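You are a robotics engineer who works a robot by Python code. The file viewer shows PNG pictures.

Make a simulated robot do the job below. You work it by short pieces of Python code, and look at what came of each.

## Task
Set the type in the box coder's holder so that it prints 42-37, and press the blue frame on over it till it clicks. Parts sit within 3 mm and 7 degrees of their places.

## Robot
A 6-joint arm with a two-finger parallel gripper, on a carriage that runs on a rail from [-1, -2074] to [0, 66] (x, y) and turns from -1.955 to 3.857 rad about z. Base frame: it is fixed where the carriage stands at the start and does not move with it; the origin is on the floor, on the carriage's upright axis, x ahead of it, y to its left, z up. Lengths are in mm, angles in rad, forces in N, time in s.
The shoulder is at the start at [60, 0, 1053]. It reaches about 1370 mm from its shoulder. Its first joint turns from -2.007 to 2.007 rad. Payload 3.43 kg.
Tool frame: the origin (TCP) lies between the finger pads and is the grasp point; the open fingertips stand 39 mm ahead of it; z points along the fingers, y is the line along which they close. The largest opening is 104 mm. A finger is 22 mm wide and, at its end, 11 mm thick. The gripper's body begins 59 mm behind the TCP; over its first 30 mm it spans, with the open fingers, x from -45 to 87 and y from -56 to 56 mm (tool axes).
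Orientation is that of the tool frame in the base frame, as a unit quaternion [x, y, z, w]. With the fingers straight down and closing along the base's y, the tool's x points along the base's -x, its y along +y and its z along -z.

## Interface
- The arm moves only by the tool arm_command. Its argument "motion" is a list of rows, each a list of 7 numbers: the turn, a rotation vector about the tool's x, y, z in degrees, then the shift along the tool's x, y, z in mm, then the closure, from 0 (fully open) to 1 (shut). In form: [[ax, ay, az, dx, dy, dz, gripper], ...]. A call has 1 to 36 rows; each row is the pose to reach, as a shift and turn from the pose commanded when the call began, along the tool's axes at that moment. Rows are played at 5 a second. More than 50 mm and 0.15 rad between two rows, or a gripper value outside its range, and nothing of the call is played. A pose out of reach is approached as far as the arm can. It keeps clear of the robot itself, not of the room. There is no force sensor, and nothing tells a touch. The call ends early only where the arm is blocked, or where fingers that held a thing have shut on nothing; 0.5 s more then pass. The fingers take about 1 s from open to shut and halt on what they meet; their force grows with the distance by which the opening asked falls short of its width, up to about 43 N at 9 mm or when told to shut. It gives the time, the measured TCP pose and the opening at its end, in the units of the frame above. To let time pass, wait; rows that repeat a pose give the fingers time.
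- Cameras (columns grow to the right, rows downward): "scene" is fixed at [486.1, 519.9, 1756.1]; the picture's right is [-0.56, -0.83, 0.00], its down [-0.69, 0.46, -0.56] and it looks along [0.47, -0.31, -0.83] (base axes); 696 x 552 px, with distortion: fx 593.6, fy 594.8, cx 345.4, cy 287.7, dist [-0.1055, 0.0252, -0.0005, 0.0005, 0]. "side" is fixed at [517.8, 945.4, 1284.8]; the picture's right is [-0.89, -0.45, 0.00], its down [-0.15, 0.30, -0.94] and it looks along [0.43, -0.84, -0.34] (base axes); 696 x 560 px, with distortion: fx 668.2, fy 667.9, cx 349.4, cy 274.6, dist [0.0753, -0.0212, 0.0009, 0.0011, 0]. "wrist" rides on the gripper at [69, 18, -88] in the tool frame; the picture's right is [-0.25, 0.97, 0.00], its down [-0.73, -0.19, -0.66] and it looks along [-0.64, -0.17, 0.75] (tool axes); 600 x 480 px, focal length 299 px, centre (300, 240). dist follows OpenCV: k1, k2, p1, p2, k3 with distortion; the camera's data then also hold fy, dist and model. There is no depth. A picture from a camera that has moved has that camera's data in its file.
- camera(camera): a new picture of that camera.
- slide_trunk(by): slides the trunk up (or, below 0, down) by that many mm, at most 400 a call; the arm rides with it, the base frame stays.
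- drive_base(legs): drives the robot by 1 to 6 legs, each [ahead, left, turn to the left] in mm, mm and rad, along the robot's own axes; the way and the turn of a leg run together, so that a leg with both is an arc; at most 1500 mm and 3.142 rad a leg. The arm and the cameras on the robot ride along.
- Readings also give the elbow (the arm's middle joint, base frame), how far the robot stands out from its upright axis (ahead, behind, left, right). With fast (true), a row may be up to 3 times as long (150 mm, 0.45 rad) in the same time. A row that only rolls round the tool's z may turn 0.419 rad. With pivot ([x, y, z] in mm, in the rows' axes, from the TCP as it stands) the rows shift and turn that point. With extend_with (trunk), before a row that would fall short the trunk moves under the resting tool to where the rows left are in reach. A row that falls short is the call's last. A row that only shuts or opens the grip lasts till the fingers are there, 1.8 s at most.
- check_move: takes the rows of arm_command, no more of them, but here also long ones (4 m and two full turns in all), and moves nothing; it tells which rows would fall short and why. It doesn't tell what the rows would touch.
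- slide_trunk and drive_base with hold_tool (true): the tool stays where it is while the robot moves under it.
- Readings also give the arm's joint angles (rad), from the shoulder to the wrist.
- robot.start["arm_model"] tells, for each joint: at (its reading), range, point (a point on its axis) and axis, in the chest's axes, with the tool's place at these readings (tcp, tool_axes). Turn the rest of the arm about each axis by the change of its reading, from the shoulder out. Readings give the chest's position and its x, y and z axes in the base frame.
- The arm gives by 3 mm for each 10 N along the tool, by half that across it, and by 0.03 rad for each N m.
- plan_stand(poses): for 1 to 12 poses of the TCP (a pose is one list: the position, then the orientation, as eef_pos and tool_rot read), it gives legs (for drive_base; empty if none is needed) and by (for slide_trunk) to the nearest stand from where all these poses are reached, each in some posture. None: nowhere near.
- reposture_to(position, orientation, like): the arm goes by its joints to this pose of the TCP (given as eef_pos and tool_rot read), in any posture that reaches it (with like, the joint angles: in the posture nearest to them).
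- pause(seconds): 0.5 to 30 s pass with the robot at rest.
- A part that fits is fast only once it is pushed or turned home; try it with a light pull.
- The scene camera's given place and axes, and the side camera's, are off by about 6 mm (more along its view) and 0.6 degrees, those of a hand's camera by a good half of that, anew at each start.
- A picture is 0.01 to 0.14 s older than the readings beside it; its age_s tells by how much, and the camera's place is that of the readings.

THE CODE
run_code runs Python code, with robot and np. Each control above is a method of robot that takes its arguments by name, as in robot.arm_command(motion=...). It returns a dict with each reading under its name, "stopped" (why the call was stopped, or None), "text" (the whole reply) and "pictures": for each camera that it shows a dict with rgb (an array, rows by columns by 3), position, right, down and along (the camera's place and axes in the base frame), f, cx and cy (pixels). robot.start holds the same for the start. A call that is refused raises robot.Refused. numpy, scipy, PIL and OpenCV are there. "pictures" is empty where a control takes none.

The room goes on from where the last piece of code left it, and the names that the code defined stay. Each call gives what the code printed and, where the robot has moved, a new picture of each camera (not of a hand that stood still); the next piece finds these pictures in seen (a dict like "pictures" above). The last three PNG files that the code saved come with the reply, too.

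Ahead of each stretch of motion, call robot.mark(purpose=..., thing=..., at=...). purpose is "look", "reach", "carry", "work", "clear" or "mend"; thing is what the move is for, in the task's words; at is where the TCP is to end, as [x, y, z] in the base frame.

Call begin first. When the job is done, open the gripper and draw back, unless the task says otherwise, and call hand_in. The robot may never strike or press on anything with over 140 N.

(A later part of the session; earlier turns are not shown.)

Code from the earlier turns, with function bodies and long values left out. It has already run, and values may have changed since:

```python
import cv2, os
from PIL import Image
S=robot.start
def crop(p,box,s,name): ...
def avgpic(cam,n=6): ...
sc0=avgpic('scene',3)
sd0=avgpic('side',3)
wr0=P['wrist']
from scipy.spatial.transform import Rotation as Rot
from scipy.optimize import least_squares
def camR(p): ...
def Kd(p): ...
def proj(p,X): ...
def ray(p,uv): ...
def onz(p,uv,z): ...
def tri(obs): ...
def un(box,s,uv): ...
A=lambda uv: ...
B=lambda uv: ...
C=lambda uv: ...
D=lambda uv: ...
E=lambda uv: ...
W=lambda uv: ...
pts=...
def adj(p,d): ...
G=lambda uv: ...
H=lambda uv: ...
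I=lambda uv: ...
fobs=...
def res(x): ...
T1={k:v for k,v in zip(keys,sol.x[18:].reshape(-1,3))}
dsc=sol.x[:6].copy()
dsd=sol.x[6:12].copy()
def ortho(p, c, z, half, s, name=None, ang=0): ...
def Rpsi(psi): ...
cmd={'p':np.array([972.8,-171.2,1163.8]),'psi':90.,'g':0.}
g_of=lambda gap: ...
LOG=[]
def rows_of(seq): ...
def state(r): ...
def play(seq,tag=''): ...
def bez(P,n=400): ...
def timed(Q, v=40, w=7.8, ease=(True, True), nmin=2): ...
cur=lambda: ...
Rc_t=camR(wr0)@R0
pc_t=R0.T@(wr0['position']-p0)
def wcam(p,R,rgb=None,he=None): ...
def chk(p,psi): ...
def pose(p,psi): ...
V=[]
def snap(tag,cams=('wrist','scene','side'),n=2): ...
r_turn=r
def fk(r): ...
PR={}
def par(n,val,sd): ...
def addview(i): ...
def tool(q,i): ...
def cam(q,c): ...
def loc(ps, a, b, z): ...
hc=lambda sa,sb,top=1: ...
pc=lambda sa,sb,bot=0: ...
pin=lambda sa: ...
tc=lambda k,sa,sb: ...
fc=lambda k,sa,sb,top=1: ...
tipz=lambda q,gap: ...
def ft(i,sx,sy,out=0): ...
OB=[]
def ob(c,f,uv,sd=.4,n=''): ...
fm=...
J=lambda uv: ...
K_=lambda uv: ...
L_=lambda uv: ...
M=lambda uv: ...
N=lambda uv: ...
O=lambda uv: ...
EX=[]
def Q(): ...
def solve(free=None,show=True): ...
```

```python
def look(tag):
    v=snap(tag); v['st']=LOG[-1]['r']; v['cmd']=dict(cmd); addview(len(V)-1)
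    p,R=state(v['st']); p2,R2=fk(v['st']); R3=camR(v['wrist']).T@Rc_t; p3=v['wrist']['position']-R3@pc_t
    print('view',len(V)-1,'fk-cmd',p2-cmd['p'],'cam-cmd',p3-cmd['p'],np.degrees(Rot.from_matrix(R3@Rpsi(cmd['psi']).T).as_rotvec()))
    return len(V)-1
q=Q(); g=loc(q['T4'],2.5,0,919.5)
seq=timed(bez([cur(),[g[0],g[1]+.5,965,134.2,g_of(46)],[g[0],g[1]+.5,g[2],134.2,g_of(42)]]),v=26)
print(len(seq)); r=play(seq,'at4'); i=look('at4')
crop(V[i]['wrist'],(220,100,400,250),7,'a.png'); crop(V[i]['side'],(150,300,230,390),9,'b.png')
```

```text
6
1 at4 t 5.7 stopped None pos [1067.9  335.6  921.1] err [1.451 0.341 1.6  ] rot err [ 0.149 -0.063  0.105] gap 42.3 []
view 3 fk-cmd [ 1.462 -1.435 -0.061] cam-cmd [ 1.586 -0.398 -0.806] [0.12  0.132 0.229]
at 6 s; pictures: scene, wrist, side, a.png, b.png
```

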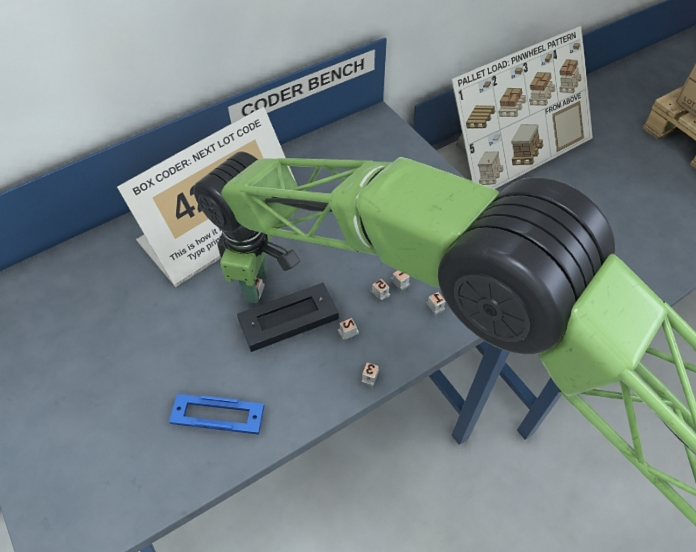

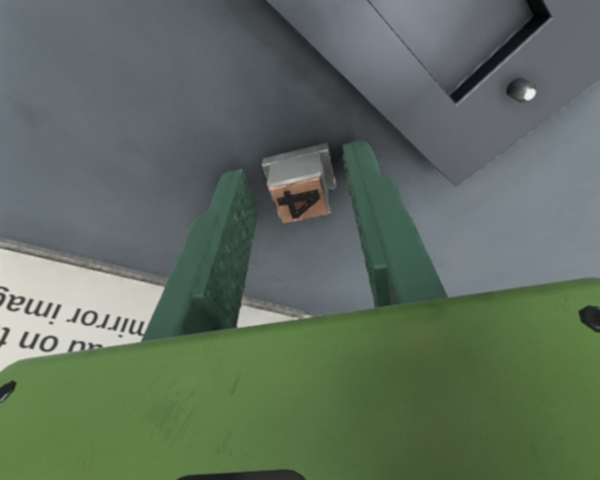

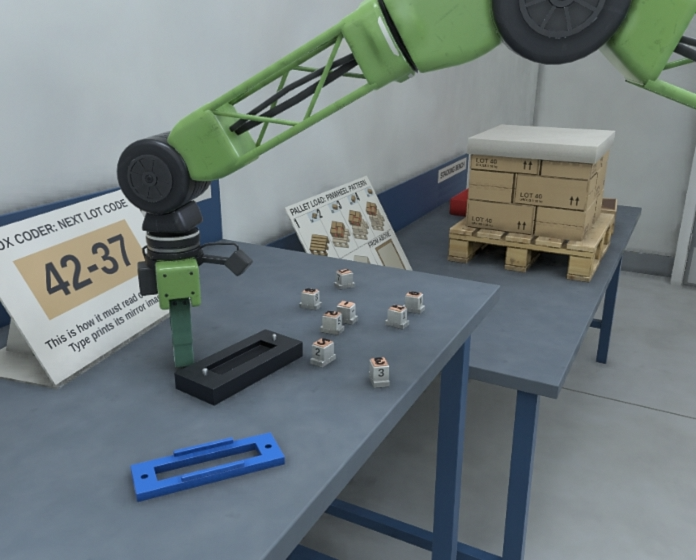

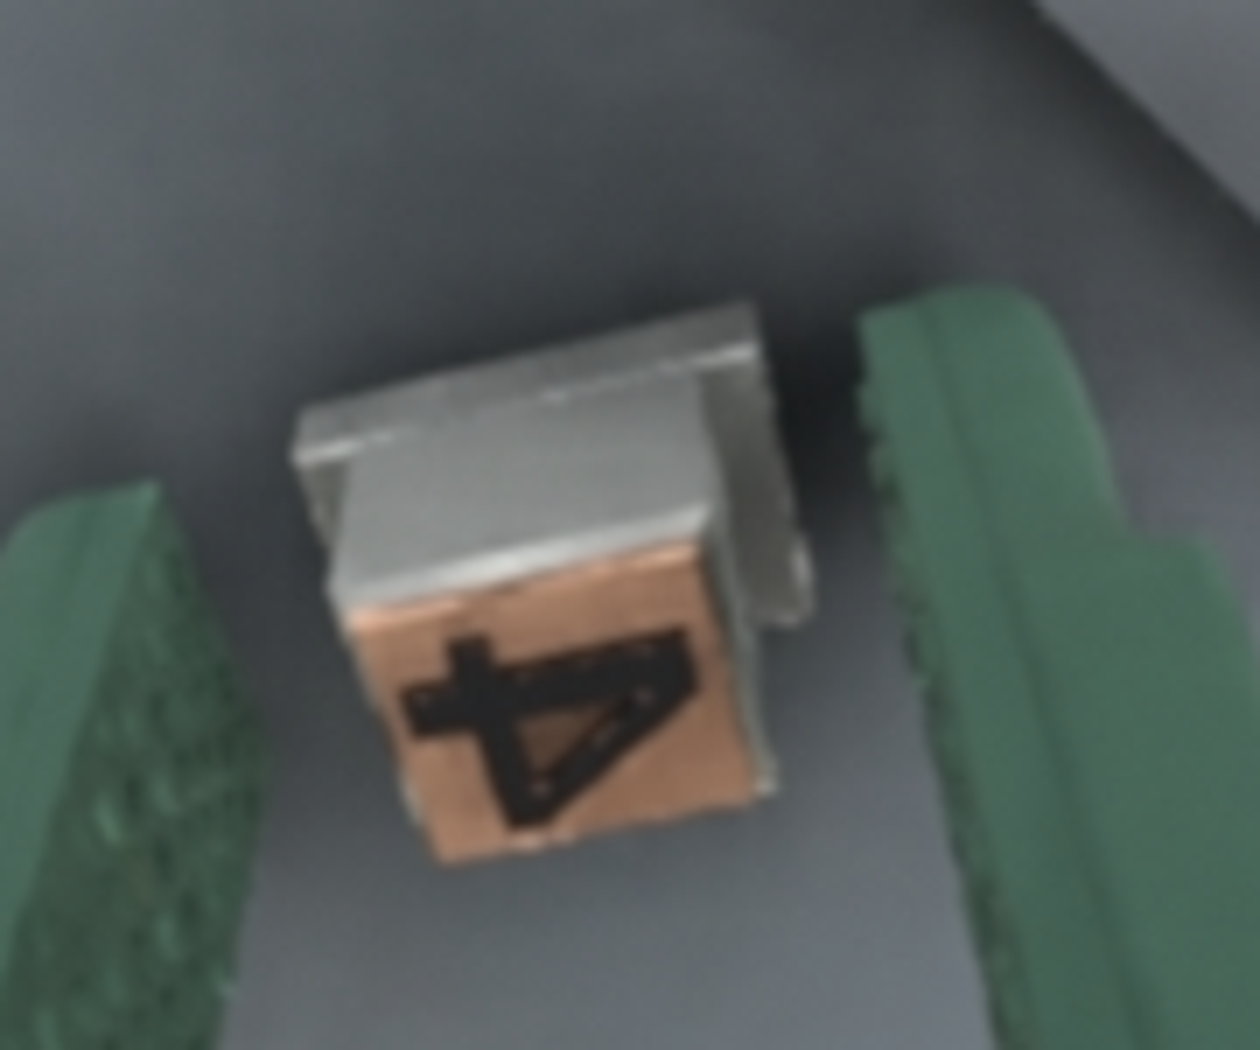

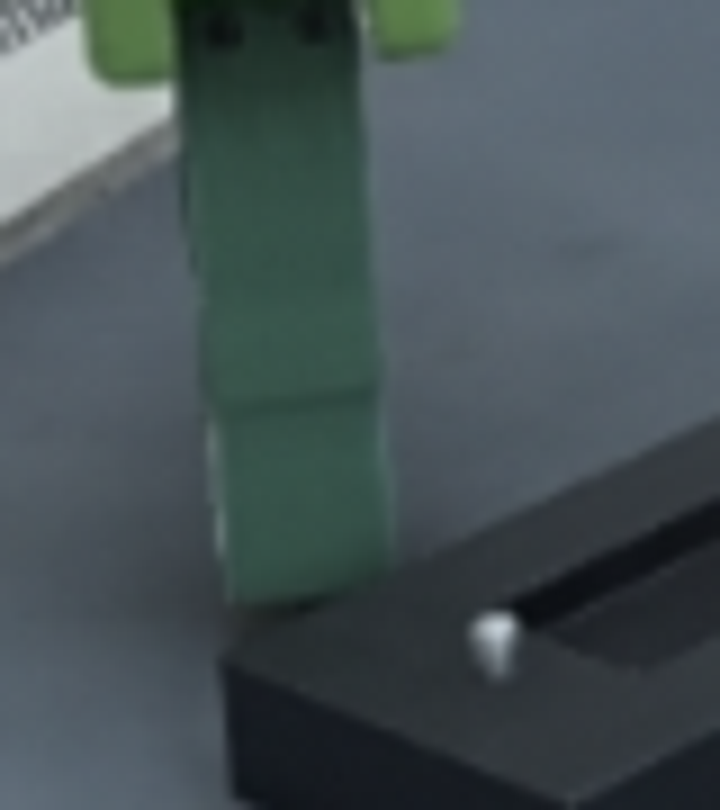

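```python
from scipy.ndimage import map_coordinates, gaussian_filter1d, binary_dilation
def meanpose(i):
    v=V[i]; p,R=state(v['st']); p2,R2=fk(v['st']); R3=camR(v['wrist']).T@Rc_t; p3=v['wrist']['position']-R3@np.array([68.3,18.3,-87.8])
    v['pR']=((p+p2+p3)/3,Rot.from_matrix([R,R2,R3]).mean().as_matrix())
for i in range(len(V)): meanpose(i)
def img(c): return (sc0 if c=='scene' else sd0 if c=='side' else V[c]['wrist'])['rgb']
def gmask(rgb):
    a=rgb.astype(float); return binary_dilation((a[...,1]>1.17*a[...,0]+2)&(a[...,1]>1.05*a[...,2]),iterations=3)
def occluded(Cp,X,boxes):
    o=np.zeros(len(X),bool)
    for c,R,h in boxes:
        a=(X-c)@R; d=((Cp-c)@R)-a; h=np.array(h)-.15
        with np.errstate(all='ignore'): t1=(-h-a)/d; t2=(h-a)/d
        lo=np.minimum(t1,t2).max(1); hi=np.maximum(t1,t2).min(1); o|=(hi>np.maximum(lo,0))&(lo<1)
    return o
def findedge(cm,rgb,X0,X1,boxes=(),rad=2.2,mask=None,ch=None,pol=0,trim=2.,thr=1.2):
    L=np.linalg.norm(np.diff(proj(cm,[X0,X1]),axis=0)); n=int(min(L,600))
    if n<7: return None
    t=np.linspace(trim/L,1-trim/L,n)[:,None]; X=X0+(X1-X0)*t; uv=proj(cm,X); tg=proj(cm,X+(X1-X0)*1e-3)-uv; tg/=np.linalg.norm(tg,axis=1)[:,None]; nr=np.c_[-tg[:,1],tg[:,0]]
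    h,w=rgb.shape[:2]; ok=(uv[:,0]>4)&(uv[:,0]<w-5)&(uv[:,1]>3)&(uv[:,1]<h-5)&~binary_dilation(occluded(cm['position'],X,boxes),iterations=3)
    if mask is not None: ok&=~mask[np.clip(uv[:,1].round().astype(int),0,h-1),np.clip(uv[:,0].round().astype(int),0,w-1)]
    if ok.sum()<6: return None
    uv,nr=uv[ok],nr[ok]; s=np.arange(-rad-1,rad+1.01,.125); Pn=uv[:,None]+s[None,:,None]*nr[:,None]
    a=cv2.remap(rgb.astype(np.float32),Pn[...,0].astype(np.float32),Pn[...,1].astype(np.float32),cv2.INTER_CUBIC)
    g=gaussian_filter1d(gaussian_filter1d(a,3,axis=1,order=1)*8,1.5,axis=0)
    if ch is None: m=np.linalg.norm(g,axis=2)/1.73
    else: m=g@np.array(ch,float); m=np.abs(m) if pol==0 else m*pol
    m=m[:,8:-8]; s=s[8:-8]; j=m.argmax(1); k=(j>0)&(j<len(s)-1)&(m.max(1)>thr)
    if k.sum()<max(5,.5*len(k)): return None
    uv,nr,d=uv[k],nr[k],s[j[k]]; x=np.linalg.norm(uv-uv[0],axis=1); w_=np.abs(d-np.median(d))<1.2
    for it in range(4):
        if w_.sum()<5: return None
        co=np.polyfit(x[w_],d[w_],1); e=d-np.polyval(co,x); w_=np.abs(e)<max(.35,2.5*np.median(np.abs(e)))
    if e[w_].std()>.45: return None
    ii=np.where(w_)[0]; ii=[ii[int(.15*len(ii))],ii[int(.85*len(ii))]]
    return [(uv[i]+nr[i]*np.polyval(co,x[i]),nr[i],float(t[ok][k][i,0])) for i in ii]
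def Rloc(ps): t=np.radians(ps[2]); return np.array([[-np.sin(t),np.cos(t),0],[np.cos(t),np.sin(t),0],[0,0,1]])
def hboxes(q):
    L,W_,h,l,w,d=q['Hd'][:6]; z=q['zt'][0]; R=Rloc(q['H']); B_=[(loc(q['H'],0,0,z+(h-d)/2),R,(L/2,W_/2,(h-d)/2))]
    for s in(1,-1): B_+=[(loc(q['H'],s*(L+l)/4,0,z+h/2),R,((L-l)/4,W_/2,h/2)),(loc(q['H'],0,s*(W_+w)/4,z+h/2),R,(L/2,(W_-w)/4,h/2))]
    return B_
par('Tr',[18.4,20.4,28],3) # rubber: width, depth, top height
# a frame function gives origin and axes (a,b,up) of a piece
onT=lambda k:(lambda q:(loc(q['T'+k],0,0,q['zt'][0]),Rloc(q['T'+k])))
def tboxes(q,F):
    o,R=F(q); w,d,h,fd,fh=q['Td']; rw,rd,rh=q['Tr']
    return [(o+R[:,2]*fh/2,R,(w/2,fd/2,fh/2)),(o+R[:,2]*h/2,R,(w/2,d/2,h/2)),(o+R[:,2]*rh/2,R,(rw/2,rd/2,rh/2))]
def tp(F,kind,sa,sb):
    def f(q):
        o,R=F(q); w,d,h,fd,fh=q['Td']; rw,rd,rh=q['Tr']
        return o+R@np.array({'r':(sa*rw/2,sb*rd/2,rh),'t':(sa*w/2,sb*d/2,h),'n':(sa*w/2,sb*d/2,fh),'f':(sa*w/2,sb*fd/2,fh),'b':(sa*w/2,sb*fd/2,0)}[kind])
    return f
SQ=[((1,1),(1,-1)),((1,-1),(-1,-1)),((-1,-1),(-1,1)),((-1,1),(1,1))]
EO=[]
def addedge(c,f0,f1,name,boxes,sd=.25,q=None,**kw):
    q=q or Q(); e=findedge(cam(q,c),img(c),f0(q),f1(q),boxes,mask=None if isinstance(c,str) else V[c].setdefault('mask',gmask(img(c))),**kw)
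    if e:
        for uv,nr,t in e: EO.append((c,(lambda q,t=t:f0(q)*(1-t)+f1(q)*t),uv,sd,name,nr))
def rm(c,pre): EO[:]=[o for o in EO if not(o[0]==c and o[4].startswith(pre))]
def holder_edges(c,extra=(),rad=2.):
    rm(c,'H'); q=Q(); B_=hboxes(q)+list(extra); cm=cam(q,c); cl=Rloc(q['H']).T@(cm['position']-loc(q['H'],0,0,0))
    for s0,s1 in SQ:
        n=(np.array(s0)+s1)/2
        def sep(f0,f1,g0):
            u=proj(cm,[f0(q),f1(q),g0(q)]); t=u[1]-u[0]; t/=np.linalg.norm(t); return np.array([-t[1],t[0]])@(u[2]-u[0])
        for nm,F,top,bot,vis in (('Ho',hc,1,0,n@cl[:2]>np.abs(n)@q['Hd'][:2]/2),('Hp',pc,0,1,n@cl[:2]<np.abs(n)@q['Hd'][3:5]/2)):
            d=sep(F(*s0,top),F(*s1,top),F(*s0,bot))
            if vis and abs(d)>2.5:
                addedge(c,F(*s0,top),F(*s1,top),nm+'t%d%d'%tuple(n),B_,rad=rad,ch=(.33,.33,.33),pol=-np.sign(d))
                addedge(c,F(*s0,bot),F(*s1,bot),nm+'b%d%d'%tuple(n),B_,sd=.35,rad=rad,ch=(.33,.33,.33),pol=np.sign(d))
            elif not vis and abs(d)>.5: addedge(c,F(*s0,top),F(*s1,top),nm+'s%d%d'%tuple(n),B_,sd=.3,rad=rad)
def type_edges(c,F,name,extra=(),rad=2.,low=True):
    rm(c,name); q=Q(); B_=tboxes(q,F)+hboxes(q)+list(extra); cm=cam(q,c); o,R=F(q); cl=R.T@(cm['position']-o)
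    for s0,s1 in SQ:
        n=(np.array(s0)+s1)/2; vis=n@cl[:2]>np.abs(n)@q['Td'][[0,3]]/2
        addedge(c,tp(F,'r',*s0),tp(F,'r',*s1),name+'r%d%d'%tuple(n),B_,rad=rad,ch=(1,0,-1),sd=.3,trim=1.5)
        k='b' if vis else 'f'
        if low: addedge(c,tp(F,k,*s0),tp(F,k,*s1),name+k+'%d%d'%tuple(n),B_,rad=rad,sd=.3)
def solve(free=None,show=True,cams=None):
    free=free or list(PR); idx=np.cumsum([0]+[len(PR[k][0]) for k in free]); base=Q()
    mu=np.concatenate([PR[k][1] for k in free]); sd=np.concatenate([PR[k][2] for k in free])
    def mk(x): q=dict(base); q.update({k:x[idx[i]:idx[i+1]] for i,k in enumerate(free)}); q['_c']={}; return q
    AL=[o+(np.array(n),) for o in OB for n in((1.,0),(0,1.))]+EO
    cs=cams or list(dict.fromkeys(o[0] for o in AL)); grp={c:[o for o in AL if o[0]==c] for c in cs}
    arr={c:(np.array([o[2] for o in g]),np.array([o[5]/o[3] for o in g])) for c,g in grp.items()}
    class Tr(dict):
        def __getitem__(s,k): s.used.add(k); return dict.__getitem__(s,k)
    dep={}
    for c in cs:
        t=Tr(base); t.used=set(); cam(t,c); dc=t.used; dep[c]=(dc,[])
        for o in grp[c]: t.used=set(); o[1](t); dep[c][1].append(t.used)
    def blk(q,c,X): return ((proj(cam(q,c),X)-arr[c][0])*arr[c][1]).sum(1)
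    tail=lambda q,x:[np.atleast_1d(f(q)) for f in EX]+[(x-mu)/sd]
    def rs(x):
        q=mk(x); return np.concatenate([blk(q,c,[o[1](q) for o in grp[c]]) for c in cs]+tail(q,x))
    def jac(x):
        q=mk(x); X={c:np.array([o[1](q) for o in grp[c]]) for c in cs}; b={c:blk(q,c,X[c]) for c in cs}; r0=np.concatenate([b[c] for c in cs]+tail(q,x)); Jm=[]
        for i,k in enumerate(free):
            ch={c:[j for j,u in enumerate(dep[c][1]) if k in u] for c in cs}
            for j in range(idx[i],idx[i+1]):
                y=x.copy(); y[j]+=1e-4; q=mk(y); out=[]
                for c in cs:
                    if ch[c] or k in dep[c][0]:
                        Y=X[c].copy()
                        for m in ch[c]: Y[m]=grp[c][m][1](q)
                        out.append(blk(q,c,Y))
                    else: out.append(b[c])
                Jm.append((np.concatenate(out+tail(q,y))-r0)/1e-4)
        return np.array(Jm).T
    s=least_squares(rs,np.concatenate([PR[k][0] for k in free]),jac,loss='soft_l1',f_scale=2,x_scale=np.minimum(sd,1),ftol=1e-5,max_nfev=15)
    q=mk(s.x); e=np.sqrt(np.diag(np.linalg.inv(s.jac.T@s.jac)))
    for i,k in enumerate(free):
        PR[k][0]=q[k].copy()
        if show is True or (show and k in show): print(k,q[k].round(2),'+-',e[idx[i]:idx[i+1]].round(2))
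    al=[o for c in cs for o in grp[c]]; rr=s.fun[:len(al)]
    if show: print('rms',np.sqrt((rr**2).mean()).round(2),len(rr),[(o[0],o[4],round(float(x*o[3]),1)) for o,x in zip(al,rr) if abs(x)>2.6])
def overlay(c,box,s,name,boxes,cm=None,rgb=None):
    q=Q(); cm=cm or cam(q,c); rgb=img(c) if rgb is None else rgb
    im=np.array(Image.fromarray(rgb).crop(box).resize((int((box[2]-box[0])*s),int((box[3]-box[1])*s)),Image.BICUBIC))
    tf=lambda uv:(uv-np.array(box[:2])+.5)*s-.5
    import itertools
    for cc,R,h in boxes:
        for ax in range(3):
            for sg in itertools.product((1,-1),repeat=2):
                a=np.insert(np.array(sg,float),ax,-1)*h; b=np.insert(np.array(sg,float),ax,1)*h; n=int(h[ax]*3)+2
                X=cc+np.linspace(a,b,n)@R.T; X=X[~occluded(cm['position'],X,boxes)]
                if len(X):
                    for u in tf(proj(cm,X)):
                        if np.abs(u).max()<1e4: cv2.circle(im,(int(round(u[0])),int(round(u[1]))),1,(255,255,0),-1)
    for o in EO:
        if o[0]==c: u=tf(o[2]); cv2.circle(im,(int(round(u[0])),int(round(u[1]))),4,(255,0,0),1)
    Image.fromarray(im).save(name)
K2=lambda uv:un((220,100),7,uv)
OB[:]=[o for o in OB if o[4] not in('4c','4f','7c')]
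OB[:]=[(o[0],tp(onT(o[4]),'r',0,0),o[2],.5,o[4]) if o[4] in list('78-523104') else (o[:3]+(o[3]*1.6,o[4]) if o[4][0] in 'hp' and not o[4].startswith('pin') else o) for o in OB]
for s,uv in (((1,1),(857,314)),((1,-1),(160,479)),((-1,-1),(268,745))): ob(3,ft(3,*s),K2(uv),.5,'tip')
for k,s,uv in (('b',(1,-1),(300,413)),('b',(1,1),(755,299)),('r',(-1,-1),(441,868)),('r',(-1,1),(757,802))): ob(3,tp(onT('4'),k,*s),K2(uv),.6,'4p')
ob(3,fm['pA'],(455,104.5),1,'pA'); ob(3,fm['hA'],(455,186),1,'hA'); ob(3,fm['pD'],(551,17),1,'pD')
solve(['v3','T4'],cams=[3],show=False)
import time; t0=time.time()
for it in range(3):
    for c in('scene','side',1,2,3): holder_edges(c,tboxes(Q(),onT('4')))
    for c,ks in ((0,'78'),(1,'78-5'),(2,'4'),(3,'4')):
        for k in ks: type_edges(c,onT(k),'T'+k,low=c>1)
    for k in '42-37': type_edges('scene',onT(k),'T'+k,low=False,rad=1.5)
    solve(show=it==2)
print(time.time()-t0)
q=Q(); overlay(3,(240,0,600,240),4,'a.png',hboxes(q)+tboxes(q,onT('4'))); overlay(3,(250,130,350,230),10,'b.png',hboxes(q)+tboxes(q,onT('4')))
p,R=tool(q,3); print(R.T@(onT('4')(q)[0]-p))
```

```text
scene [ 3.98  1.01 -2.19  0.12 -0.09  0.83] +- [2.3  2.15 2.14 0.12 0.14 0.1 ]
side [-0.69 -5.93  1.78 -0.22  0.36  0.15] +- [2.28 1.43 2.01 0.08 0.13 0.11]
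he [-3.42  0.19 -2.01  0.31 -0.07 -0.19] +- [0.37 0.26 0.78 0.09 0.12 0.08]
zt [880.37] +- [0.91]
H [987.26 317.82  -9.11] +- [0.36 0.35 0.09]
Hd [159.61  67.62  20.97 100.63  31.49   7.27  61.13   7.34] +- [0.3  0.18 0.25 0.25 0.11 0.18 0.21 0.33]
Td [19.95 22.   27.   30.53  6.73] +- [0.37 5.   5.   0.19 0.74]
T7 [1015.37  -17.59   56.79] +- [0.53 0.42 0.75]
T8 [1019.95   90.04    3.94] +- [0.47 0.38 0.75]
T- [944.38 112.4    3.25] +- [0.42 0.35 0.81]
T5 [945.34 155.64   5.06] +- [0.4  0.34 0.85]
T2 [909.83 246.11  82.15] +- [0.46 0.46 2.13]
T3 [821.52 261.79 -51.93] +- [0.5  0.53 1.86]
T1 [870.54  90.4    0.  ] +- [ 0.77  0.95 20.  ]
T0 [870.07  25.28  -0.  ] +- [ 0.82  1.03 20.  ]
T4 [1068.84  336.5   134.49] +- [0.41 0.35 0.26]
fw [10.5] +- [0.1]
tip [39.1   0.17] +- [0.68 0.01]
fy [0.84] +- [0.13]
v0 [-0.36 -0.12  0.06  0.06  0.03  0.03] +- [0.45 0.42 0.39 0.08 0.09 0.08]
v1 [ 0.09  0.15 -0.12  0.04 -0.05  0.09] +- [0.35 0.36 0.34 0.08 0.08 0.08]
v2 [-0.02  0.04  0.22 -0.   -0.07 -0.11] +- [0.32 0.32 0.33 0.09 0.09 0.08]
v3 [ 0.26 -0.03 -0.15 -0.09  0.01  0.07] +- [0.34 0.32 0.31 0.1  0.09 0.08]
Tr [18.41 20.61 27.11] +- [0.09 0.09 0.33]
rms 0.74 386 []
2.5586793422698975
[-1.677  0.674 39.428]
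at 6 s; pictures: a.png, b.png
```

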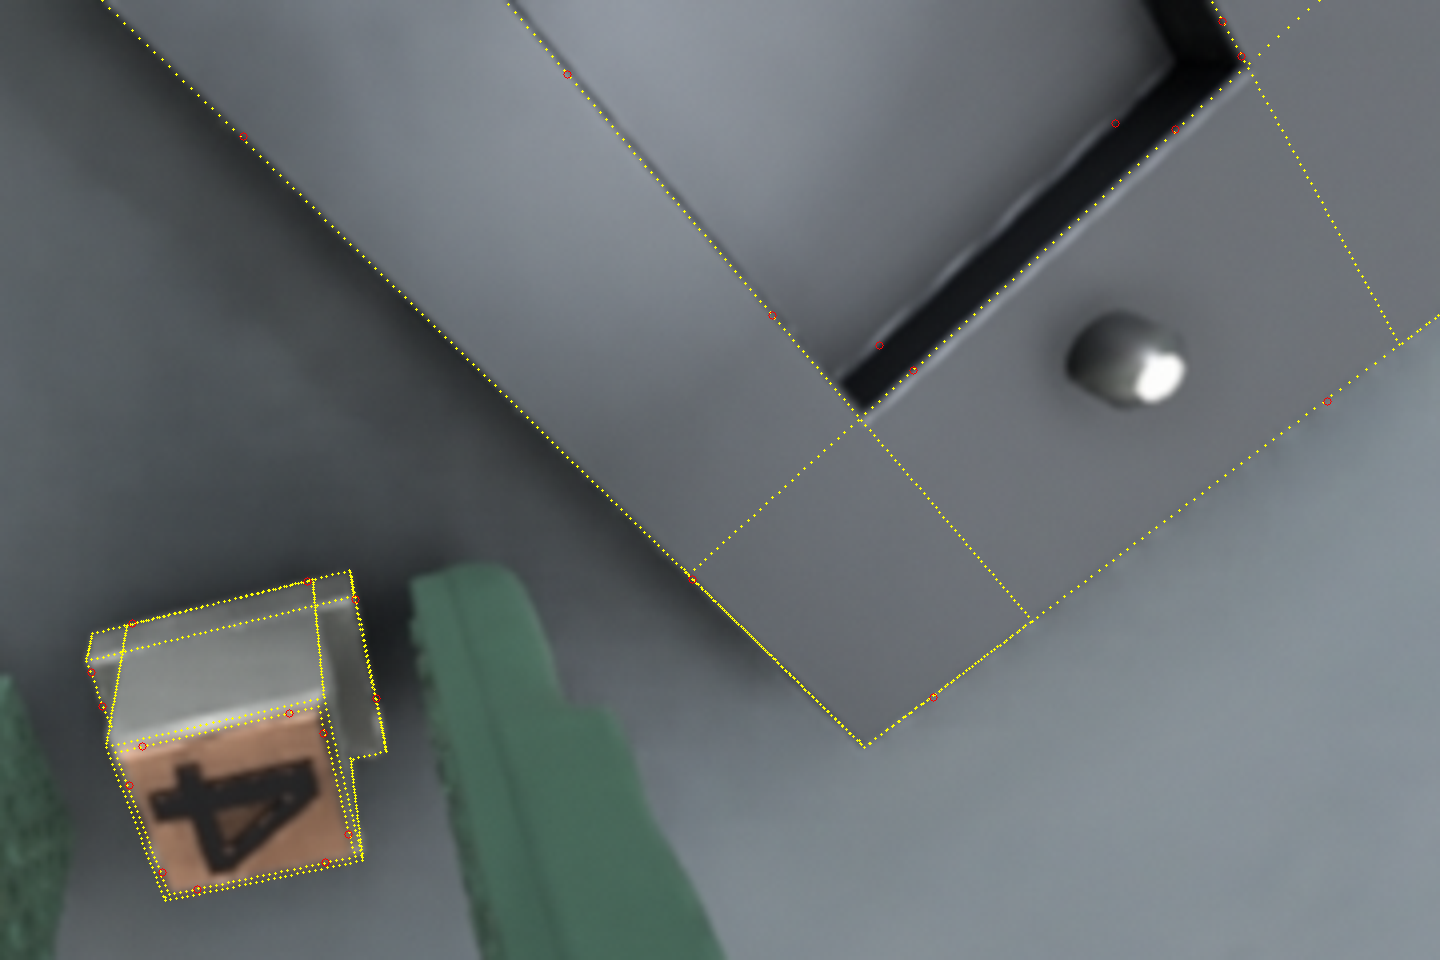

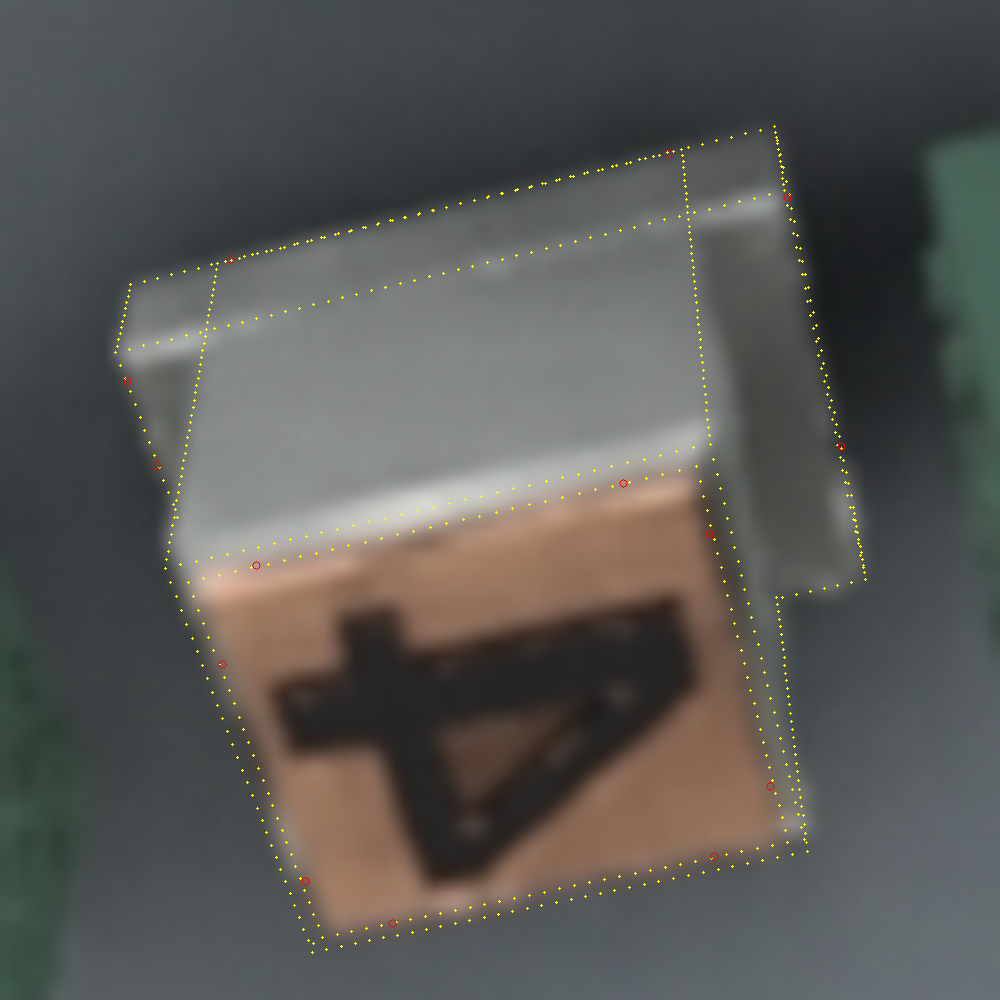

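```python
PR['Td'][0][2]=26; PR['Td'][1][2]=26
def arc(end,h0,h1,v=30,w=8.2,g=None,n=300,r0=.0,r1=1.):
    # leave straight up, arrive straight down; the turn runs between fractions r0..r1 of the way
    a=cur(); end=np.array(end,float)
    Pp=bez([a[:3],a[:3]+[0,0,h0*.6],a[:3]+[0,0,h0],end[:3]+[0,0,h1],end[:3]+[0,0,h1*.6],end[:3]],n)
    t=np.linspace(0,1,n); u=np.clip((t-r0)/(r1-r0),0,1); u=u*u*(3-2*u)
    ug=np.clip((t-.15)/.35,0,1)
    return np.c_[Pp,a[3]+(end[3]-a[3])*u,a[4]+(end[4]-a[4])*ug]
r=play([(cmd['p'],cmd['psi'],1.)],'close4')
q=Q(); zH=q['zt'][0]+q['Hd'][2]
tgt=loc(q['H'],-38.3+1.7,0,zH+39.4+5)
assert 17<r['finger_gap']<24
robot.mark(purpose='carry',thing='type 4',at=[*map(float,loc(q['H'],-38.6,0,zH+32))])
seq=timed(arc([*tgt,q['H'][2],1],62,28,r0=.04,r1=.92),v=24,w=8.3)
print(len(seq)); 
for s_ in seq: print(s_[0].round(1),round(s_[1],1))
r=play(seq,'hover slot4'); i=look('hover slot4')
crop(V[i]['wrist'],(200,30,420,260),5,'a.png'); crop(V[i]['side'],(200,280,330,390),8,'b.png')
```

```text
2 close4 t 6.4 stopped None pos [1067.9  335.6  920.9] err [1.451 0.341 1.4  ] rot err [0.106 0.043 0.105] gap 22.2 []
20
[1066.4  335.2  927.9] 134.2
[1064.8  334.2  941.9] 129.6
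[1061.3  332.   950.8] 121.3
[1057.3  329.5  956.3] 113.0
[1053.   326.8  960.2] 104.7
[1048.3  323.8  963.2] 96.4
[1043.3  320.7  965.4] 88.2
[1038.2  317.5  967. ] 79.9
[1033.   314.2  968.1] 71.6
[1027.6  310.8  968.9] 63.3
[1022.2  307.4  969.3] 55.0
[1016.8  304.   969.3] 46.7
[1011.4  300.5  968.9] 38.5
[1006.   297.2  968.2] 30.2
[1000.7  293.8  967.1] 21.9
[995.5 290.6 965.5] 13.6
[990.5 287.4 963.2] 5.3
[985.8 284.4 959.6] -3.0
[982.3 282.2 954. ] -8.8
[981.5 281.7 945.7] -9.1
3 hover slot4 t 10.9 stopped None pos [981.5 281.8 945. ] err [ 0.033  0.116 -0.741] rot err [ 0.074 -0.087 -0.056] gap 22.2 []
view 4 fk-cmd [-0.898  0.255  0.12 ] cam-cmd [ 0.685  1.675 -1.568] [-0.018 -0.02  -0.005]
at 11 s; pictures: scene, wrist, side, a.png, b.png
```

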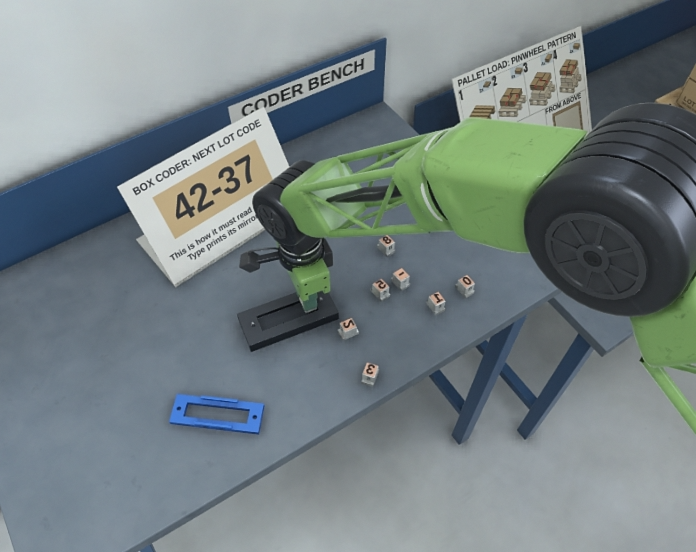

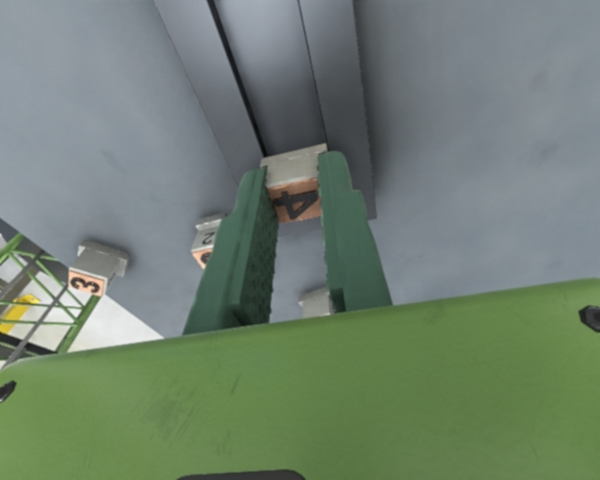

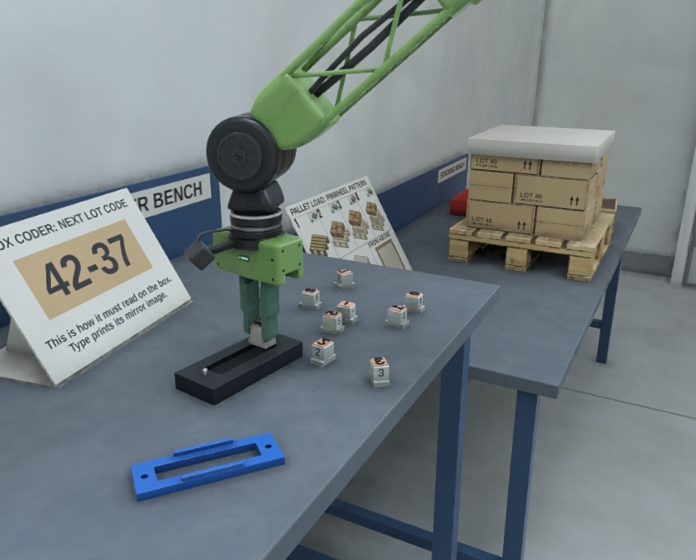

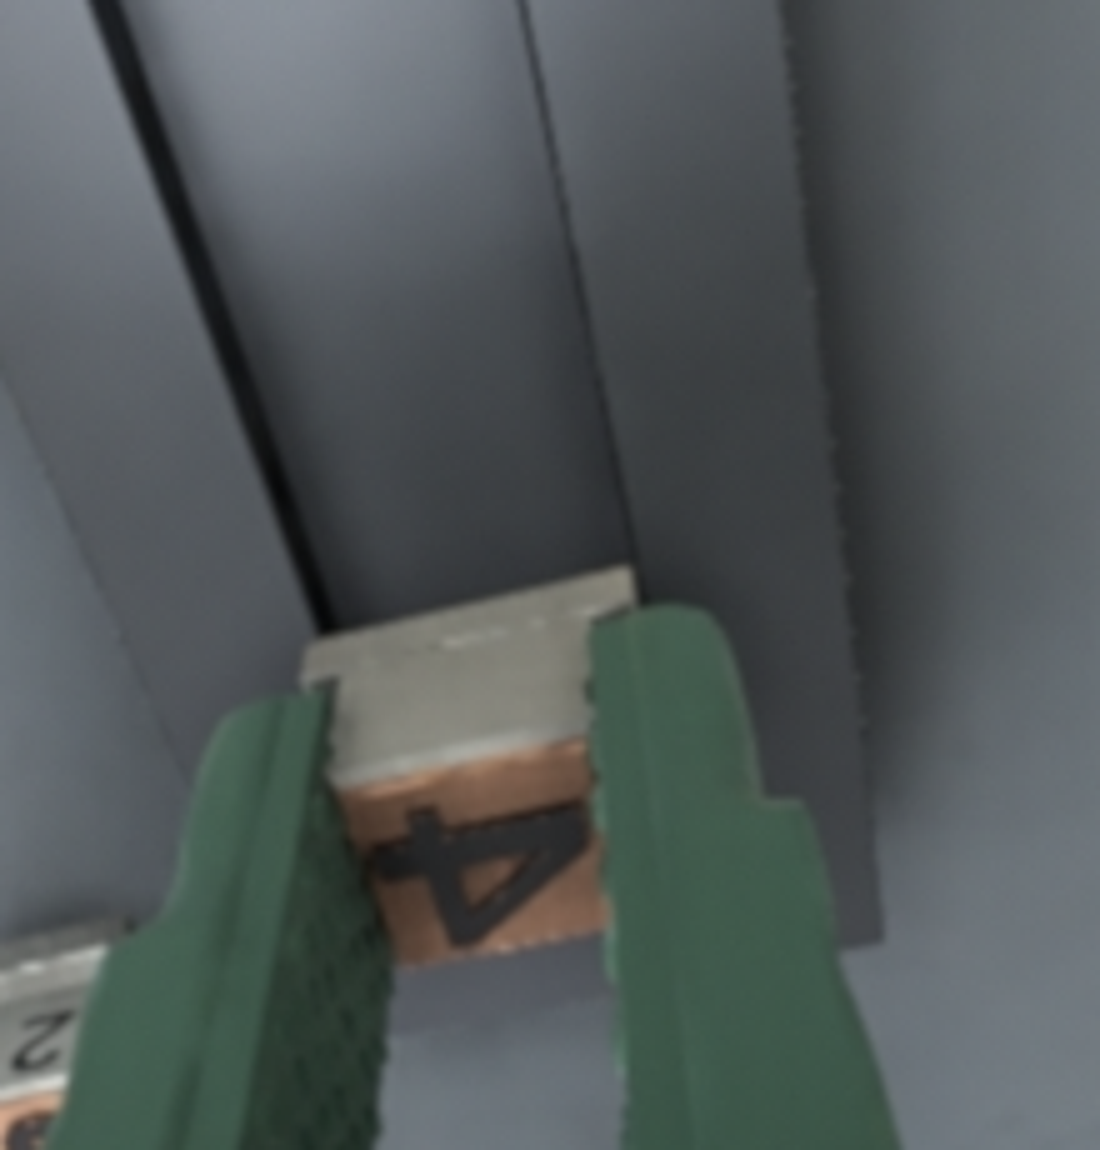

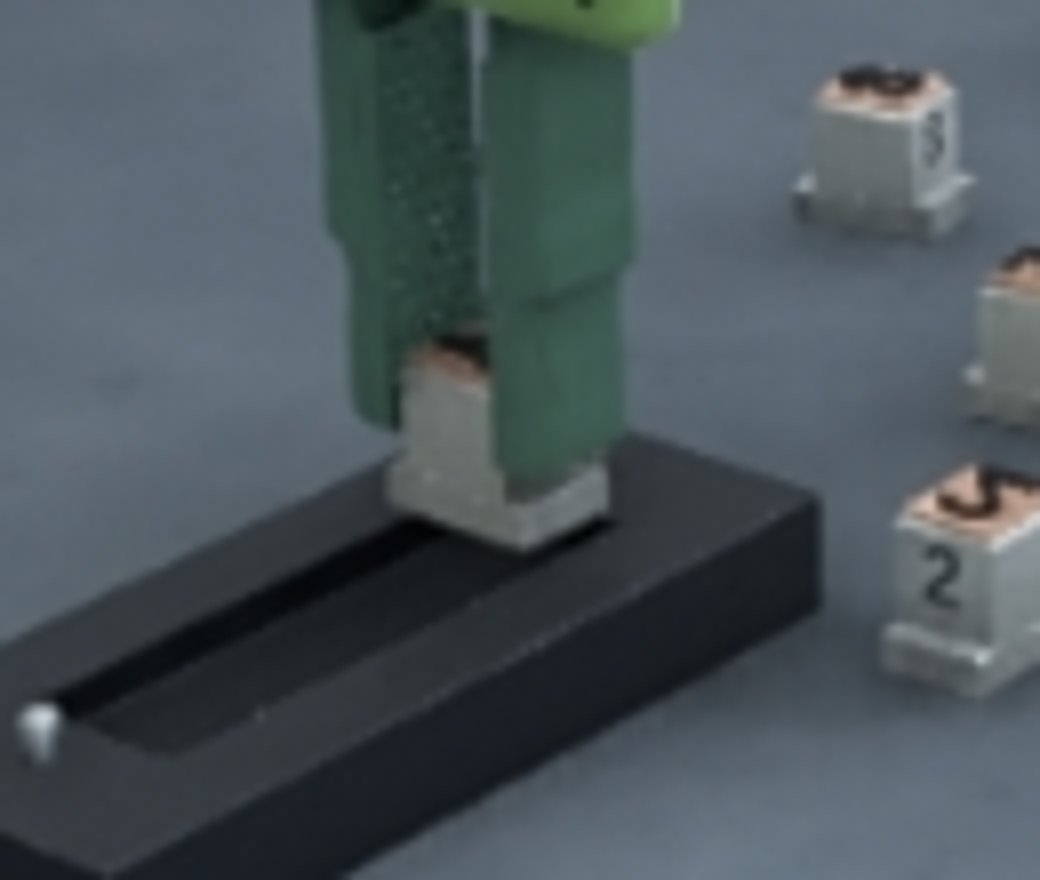

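```python
def img(c):
    if isinstance(c,str):
        if ':' in c: n,i=c.split(':'); return V[int(i)][n]['rgb']
        return (sc0 if c=='scene' else sd0)['rgb']
    return V[c]['wrist']['rgb']
def cam(q,c):
    if isinstance(c,str): return adj(sc0,q['scene']) if c.startswith('scene') else adj(sd0,q['side'])
    return wcam(*tool(q,c),None,q['he'])
def held(k,i):
    def F(q):
        p,R=tool(q,i); g=q['G'+k]; return p+R@g[:3],R@Rot.from_rotvec(np.radians(g[3:])).as_matrix()@np.diag([1,1,-1.])
    return F
def fboxes(q,i):
    p,R=tool(q,i); g=V[i]['st']['finger_gap']; z=tipz(q,g)
    return [(p+R@np.array([0,s*(g/2+5.5),z-30]),R,(10.5,5.5,30)) for s in(1,-1)]
def inH(q,F):
    o,R=F(q); RH=Rloc(q['H']); d=RH.T@(o-loc(q['H'],0,0,q['zt'][0]+q['Hd'][2])); M_=RH.T@R
    return d,np.degrees([np.arctan2(M_[0,1],M_[1,1]),M_[0,2],M_[1,2]])
def face_edges(c,F,name,extra=(),rad=2.):
    q=Q(); B_=tboxes(q,F)+hboxes(q)+list(extra)
    for s in(1,-1): addedge(c,tp(F,'b',1,s),tp(F,'f',1,s),name+'v%d'%s,B_,rad=rad,trim=.5,sd=.35)
i=4; meanpose(i); par('G4',[-1.7,0,39.4,0,0,0],[.7,.3,.7,.3,1,.3])
K3=lambda uv:un((200,30),5,uv); F=held('4',i)
ob(i,tp(F,'b',1,1),K3((632,563)),.4,'4b'); ob(i,tp(F,'b',1,-1),K3((308,641)),.4,'4b'); ob(i,ft(i,1,1),K3((590,621)),.6,'tip'); ob(i,ft(i,1,-1),K3((323,693)),.6,'tip')
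ob(i,fm['hB'],K3((884,943)),.6,'hB')
K4=lambda uv:un((200,280),8,uv)
for k,s,uv in (('b',(1,1),(388,502)),('b',(1,-1),(524,553)),('b',(-1,-1),(610,507))): ob('side:4',tp(F,k,*s),K4(uv),.4,'4b')
for it in range(3):
    q=Q(); holder_edges(i,tboxes(q,F)+fboxes(q,i),rad=3 if it==0 else 2); type_edges(i,F,'G4',fboxes(q,i)); type_edges(i,onT('3'),'T3',low=False,rad=3 if it==0 else 2)
    solve(show=it==2 and ['he','zt','H','Hd','Td','Tr','G4','v4','T3','tip','fy'])
q=Q(); print(inH(q,F),tool(q,i)[0]-cmd['p'])
overlay(i,(160,0,400,240),5,'a.png',hboxes(q)+tboxes(q,F)+fboxes(q,i)); overlay('side:4',(220,300,320,370),11,'b.png',hboxes(q)+tboxes(q,F)+fboxes(q,i))
```

```text
he [-3.83 -0.03 -1.58  0.26 -0.02 -0.2 ] +- [0.32 0.21 0.57 0.07 0.11 0.08]
zt [879.98] +- [0.63]
H [987.57 317.87  -9.12] +- [0.28 0.28 0.09]
Hd [159.56  67.6   21.06 100.74  31.41   7.4   61.14   7.33] +- [0.29 0.16 0.23 0.24 0.1  0.17 0.21 0.33]
Td [19.65 22.   26.   30.5   6.91] +- [0.29 5.   5.   0.16 0.65]
T3 [821.42 261.93 -51.98] +- [0.44 0.4  0.79]
tip [39.13  0.17] +- [0.53 0.  ]
fy [0.66] +- [0.11]
Tr [18.39 20.6  27.44] +- [0.08 0.08 0.26]
v4 [-0.17 -0.1  -0.11  0.03 -0.1   0.06] +- [0.3  0.33 0.31 0.1  0.1  0.08]
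G4 [-1.46  0.06 39.36 -0.19 -0.24  0.11] +- [0.25 0.13 0.54 0.25 0.32 0.23]
rms 0.8 428 [(4, 'Hos0-1', -1.1), (4, 'Hpb0-1', 1.3), (4, 'Hpb0-1', 1.0)]
(array([-37.613,  -0.364,   4.719]), array([-0.06 ,  0.184, -0.304])) [-0.136  0.536 -0.627]
at 11 s; pictures: a.png, b.png
```

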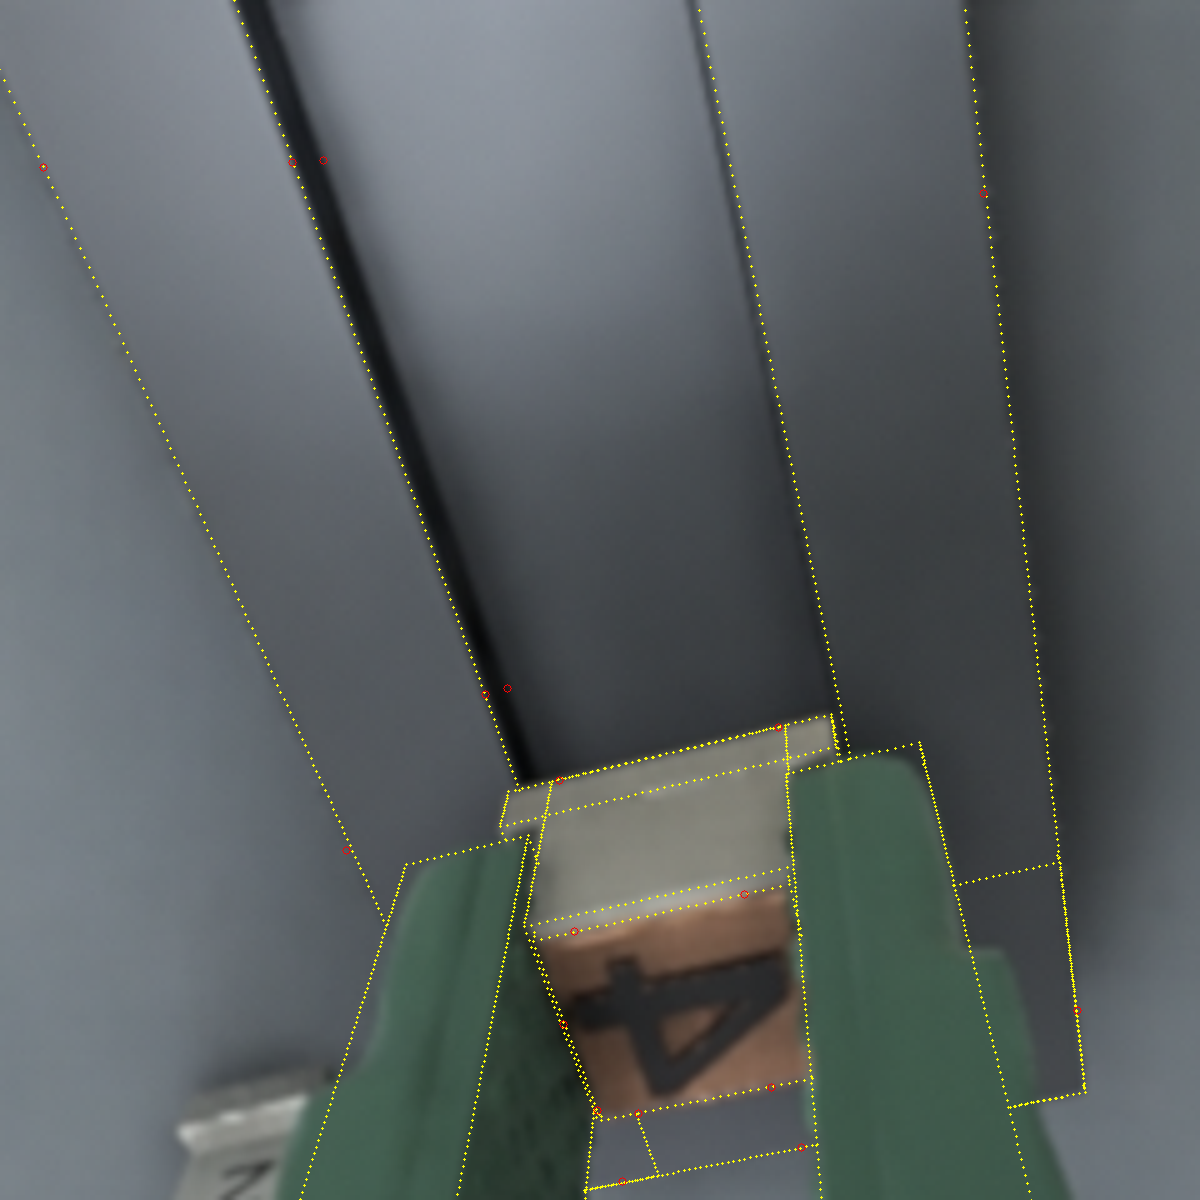

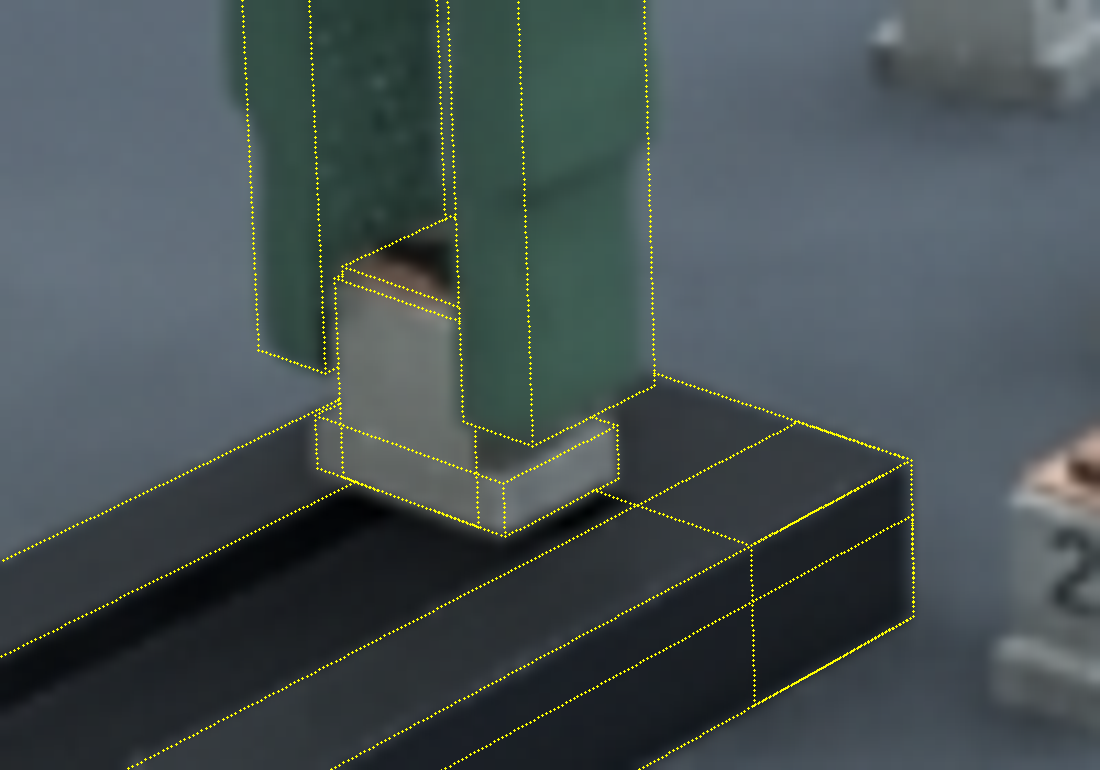

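```python
def dH(a,b,z): return Rloc(Q()['H'])@np.array([a,b,z],float)
def steps(L,tag): return play([(cmd['p']+dH(*l[:3]),cmd['psi']+(l[3] if len(l)>3 else 0),l[4] if len(l)>4 else cmd['g']) for l in L],tag)
def fitheld(k,i,others=(),show=False):
    meanpose(i); F=held(k,i)
    for it in range(3):
        q=Q(); ex=fboxes(q,i)+[b for o in others for b in tboxes(q,o)]
        holder_edges(i,tboxes(q,F)+ex,rad=3.5 if it==0 else 2); type_edges(i,F,'G'+k,ex,rad=3 if it==0 else 2); face_edges(i,F,'G'+k,ex)
        solve(['v%d'%i,'G'+k],cams=[i],show=it==2)
    q=Q(); print('in holder',*inH(q,F),'tool-cmd',Rloc(q['H']).T@(tool(q,i)[0]-cmd['p']),[o[4] for o in EO if o[0]==i][::2])
    overlay(i,(190,60,400,260),5,'a.png',hboxes(q)+tboxes(q,F)+ex); return inH(q,F)
r=steps([(-.8,.3,-2.5),(-1.2,.3,-5.5),(-1.2,.3,-8.5),(-1.4,.3,-11.2)],'lower4'); i=look('lower4')
d=fitheld('4',i); crop(V[i]['side'],(200,290,330,390),8,'b.png')
```

```text
4 lower4 t 12.1 stopped None pos [982.7 281.3 934.7] err [1.159 1.045 0.159] rot err [ 0.087  0.074 -0.056] gap 22.2 []
view 5 fk-cmd [-0.546 -0.114 -0.96 ] cam-cmd [ 1.707  1.662 -0.981] [0.103 0.026 0.054]
v5 [-0.3   0.14  0.15  0.04  0.01  0.04] +- [0.11 0.25 0.21 0.09 0.1  0.07]
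G4 [-1.16 -0.16 39.4  -0.01 -0.04 -0.  ] +- [0.46 0.27 0.7  0.3  0.98 0.3 ]
rms 1.94 12 [(5, 'Hos0-1', -1.4), (5, 'Hpb0-1', 1.4), (5, 'Hpb0-1', 1.0)]
in holder [-38.168   0.198  -6.135] [ 0.055 -0.036  0.09 ] tool-cmd [ 1.044  0.405 -0.235] ['Hos0-1', 'Hpt0-1', 'Hpb0-1', 'Hos-10', 'Hos01', 'G4v-1']
at 12 s; pictures: scene, wrist, side, a.png, b.png
```

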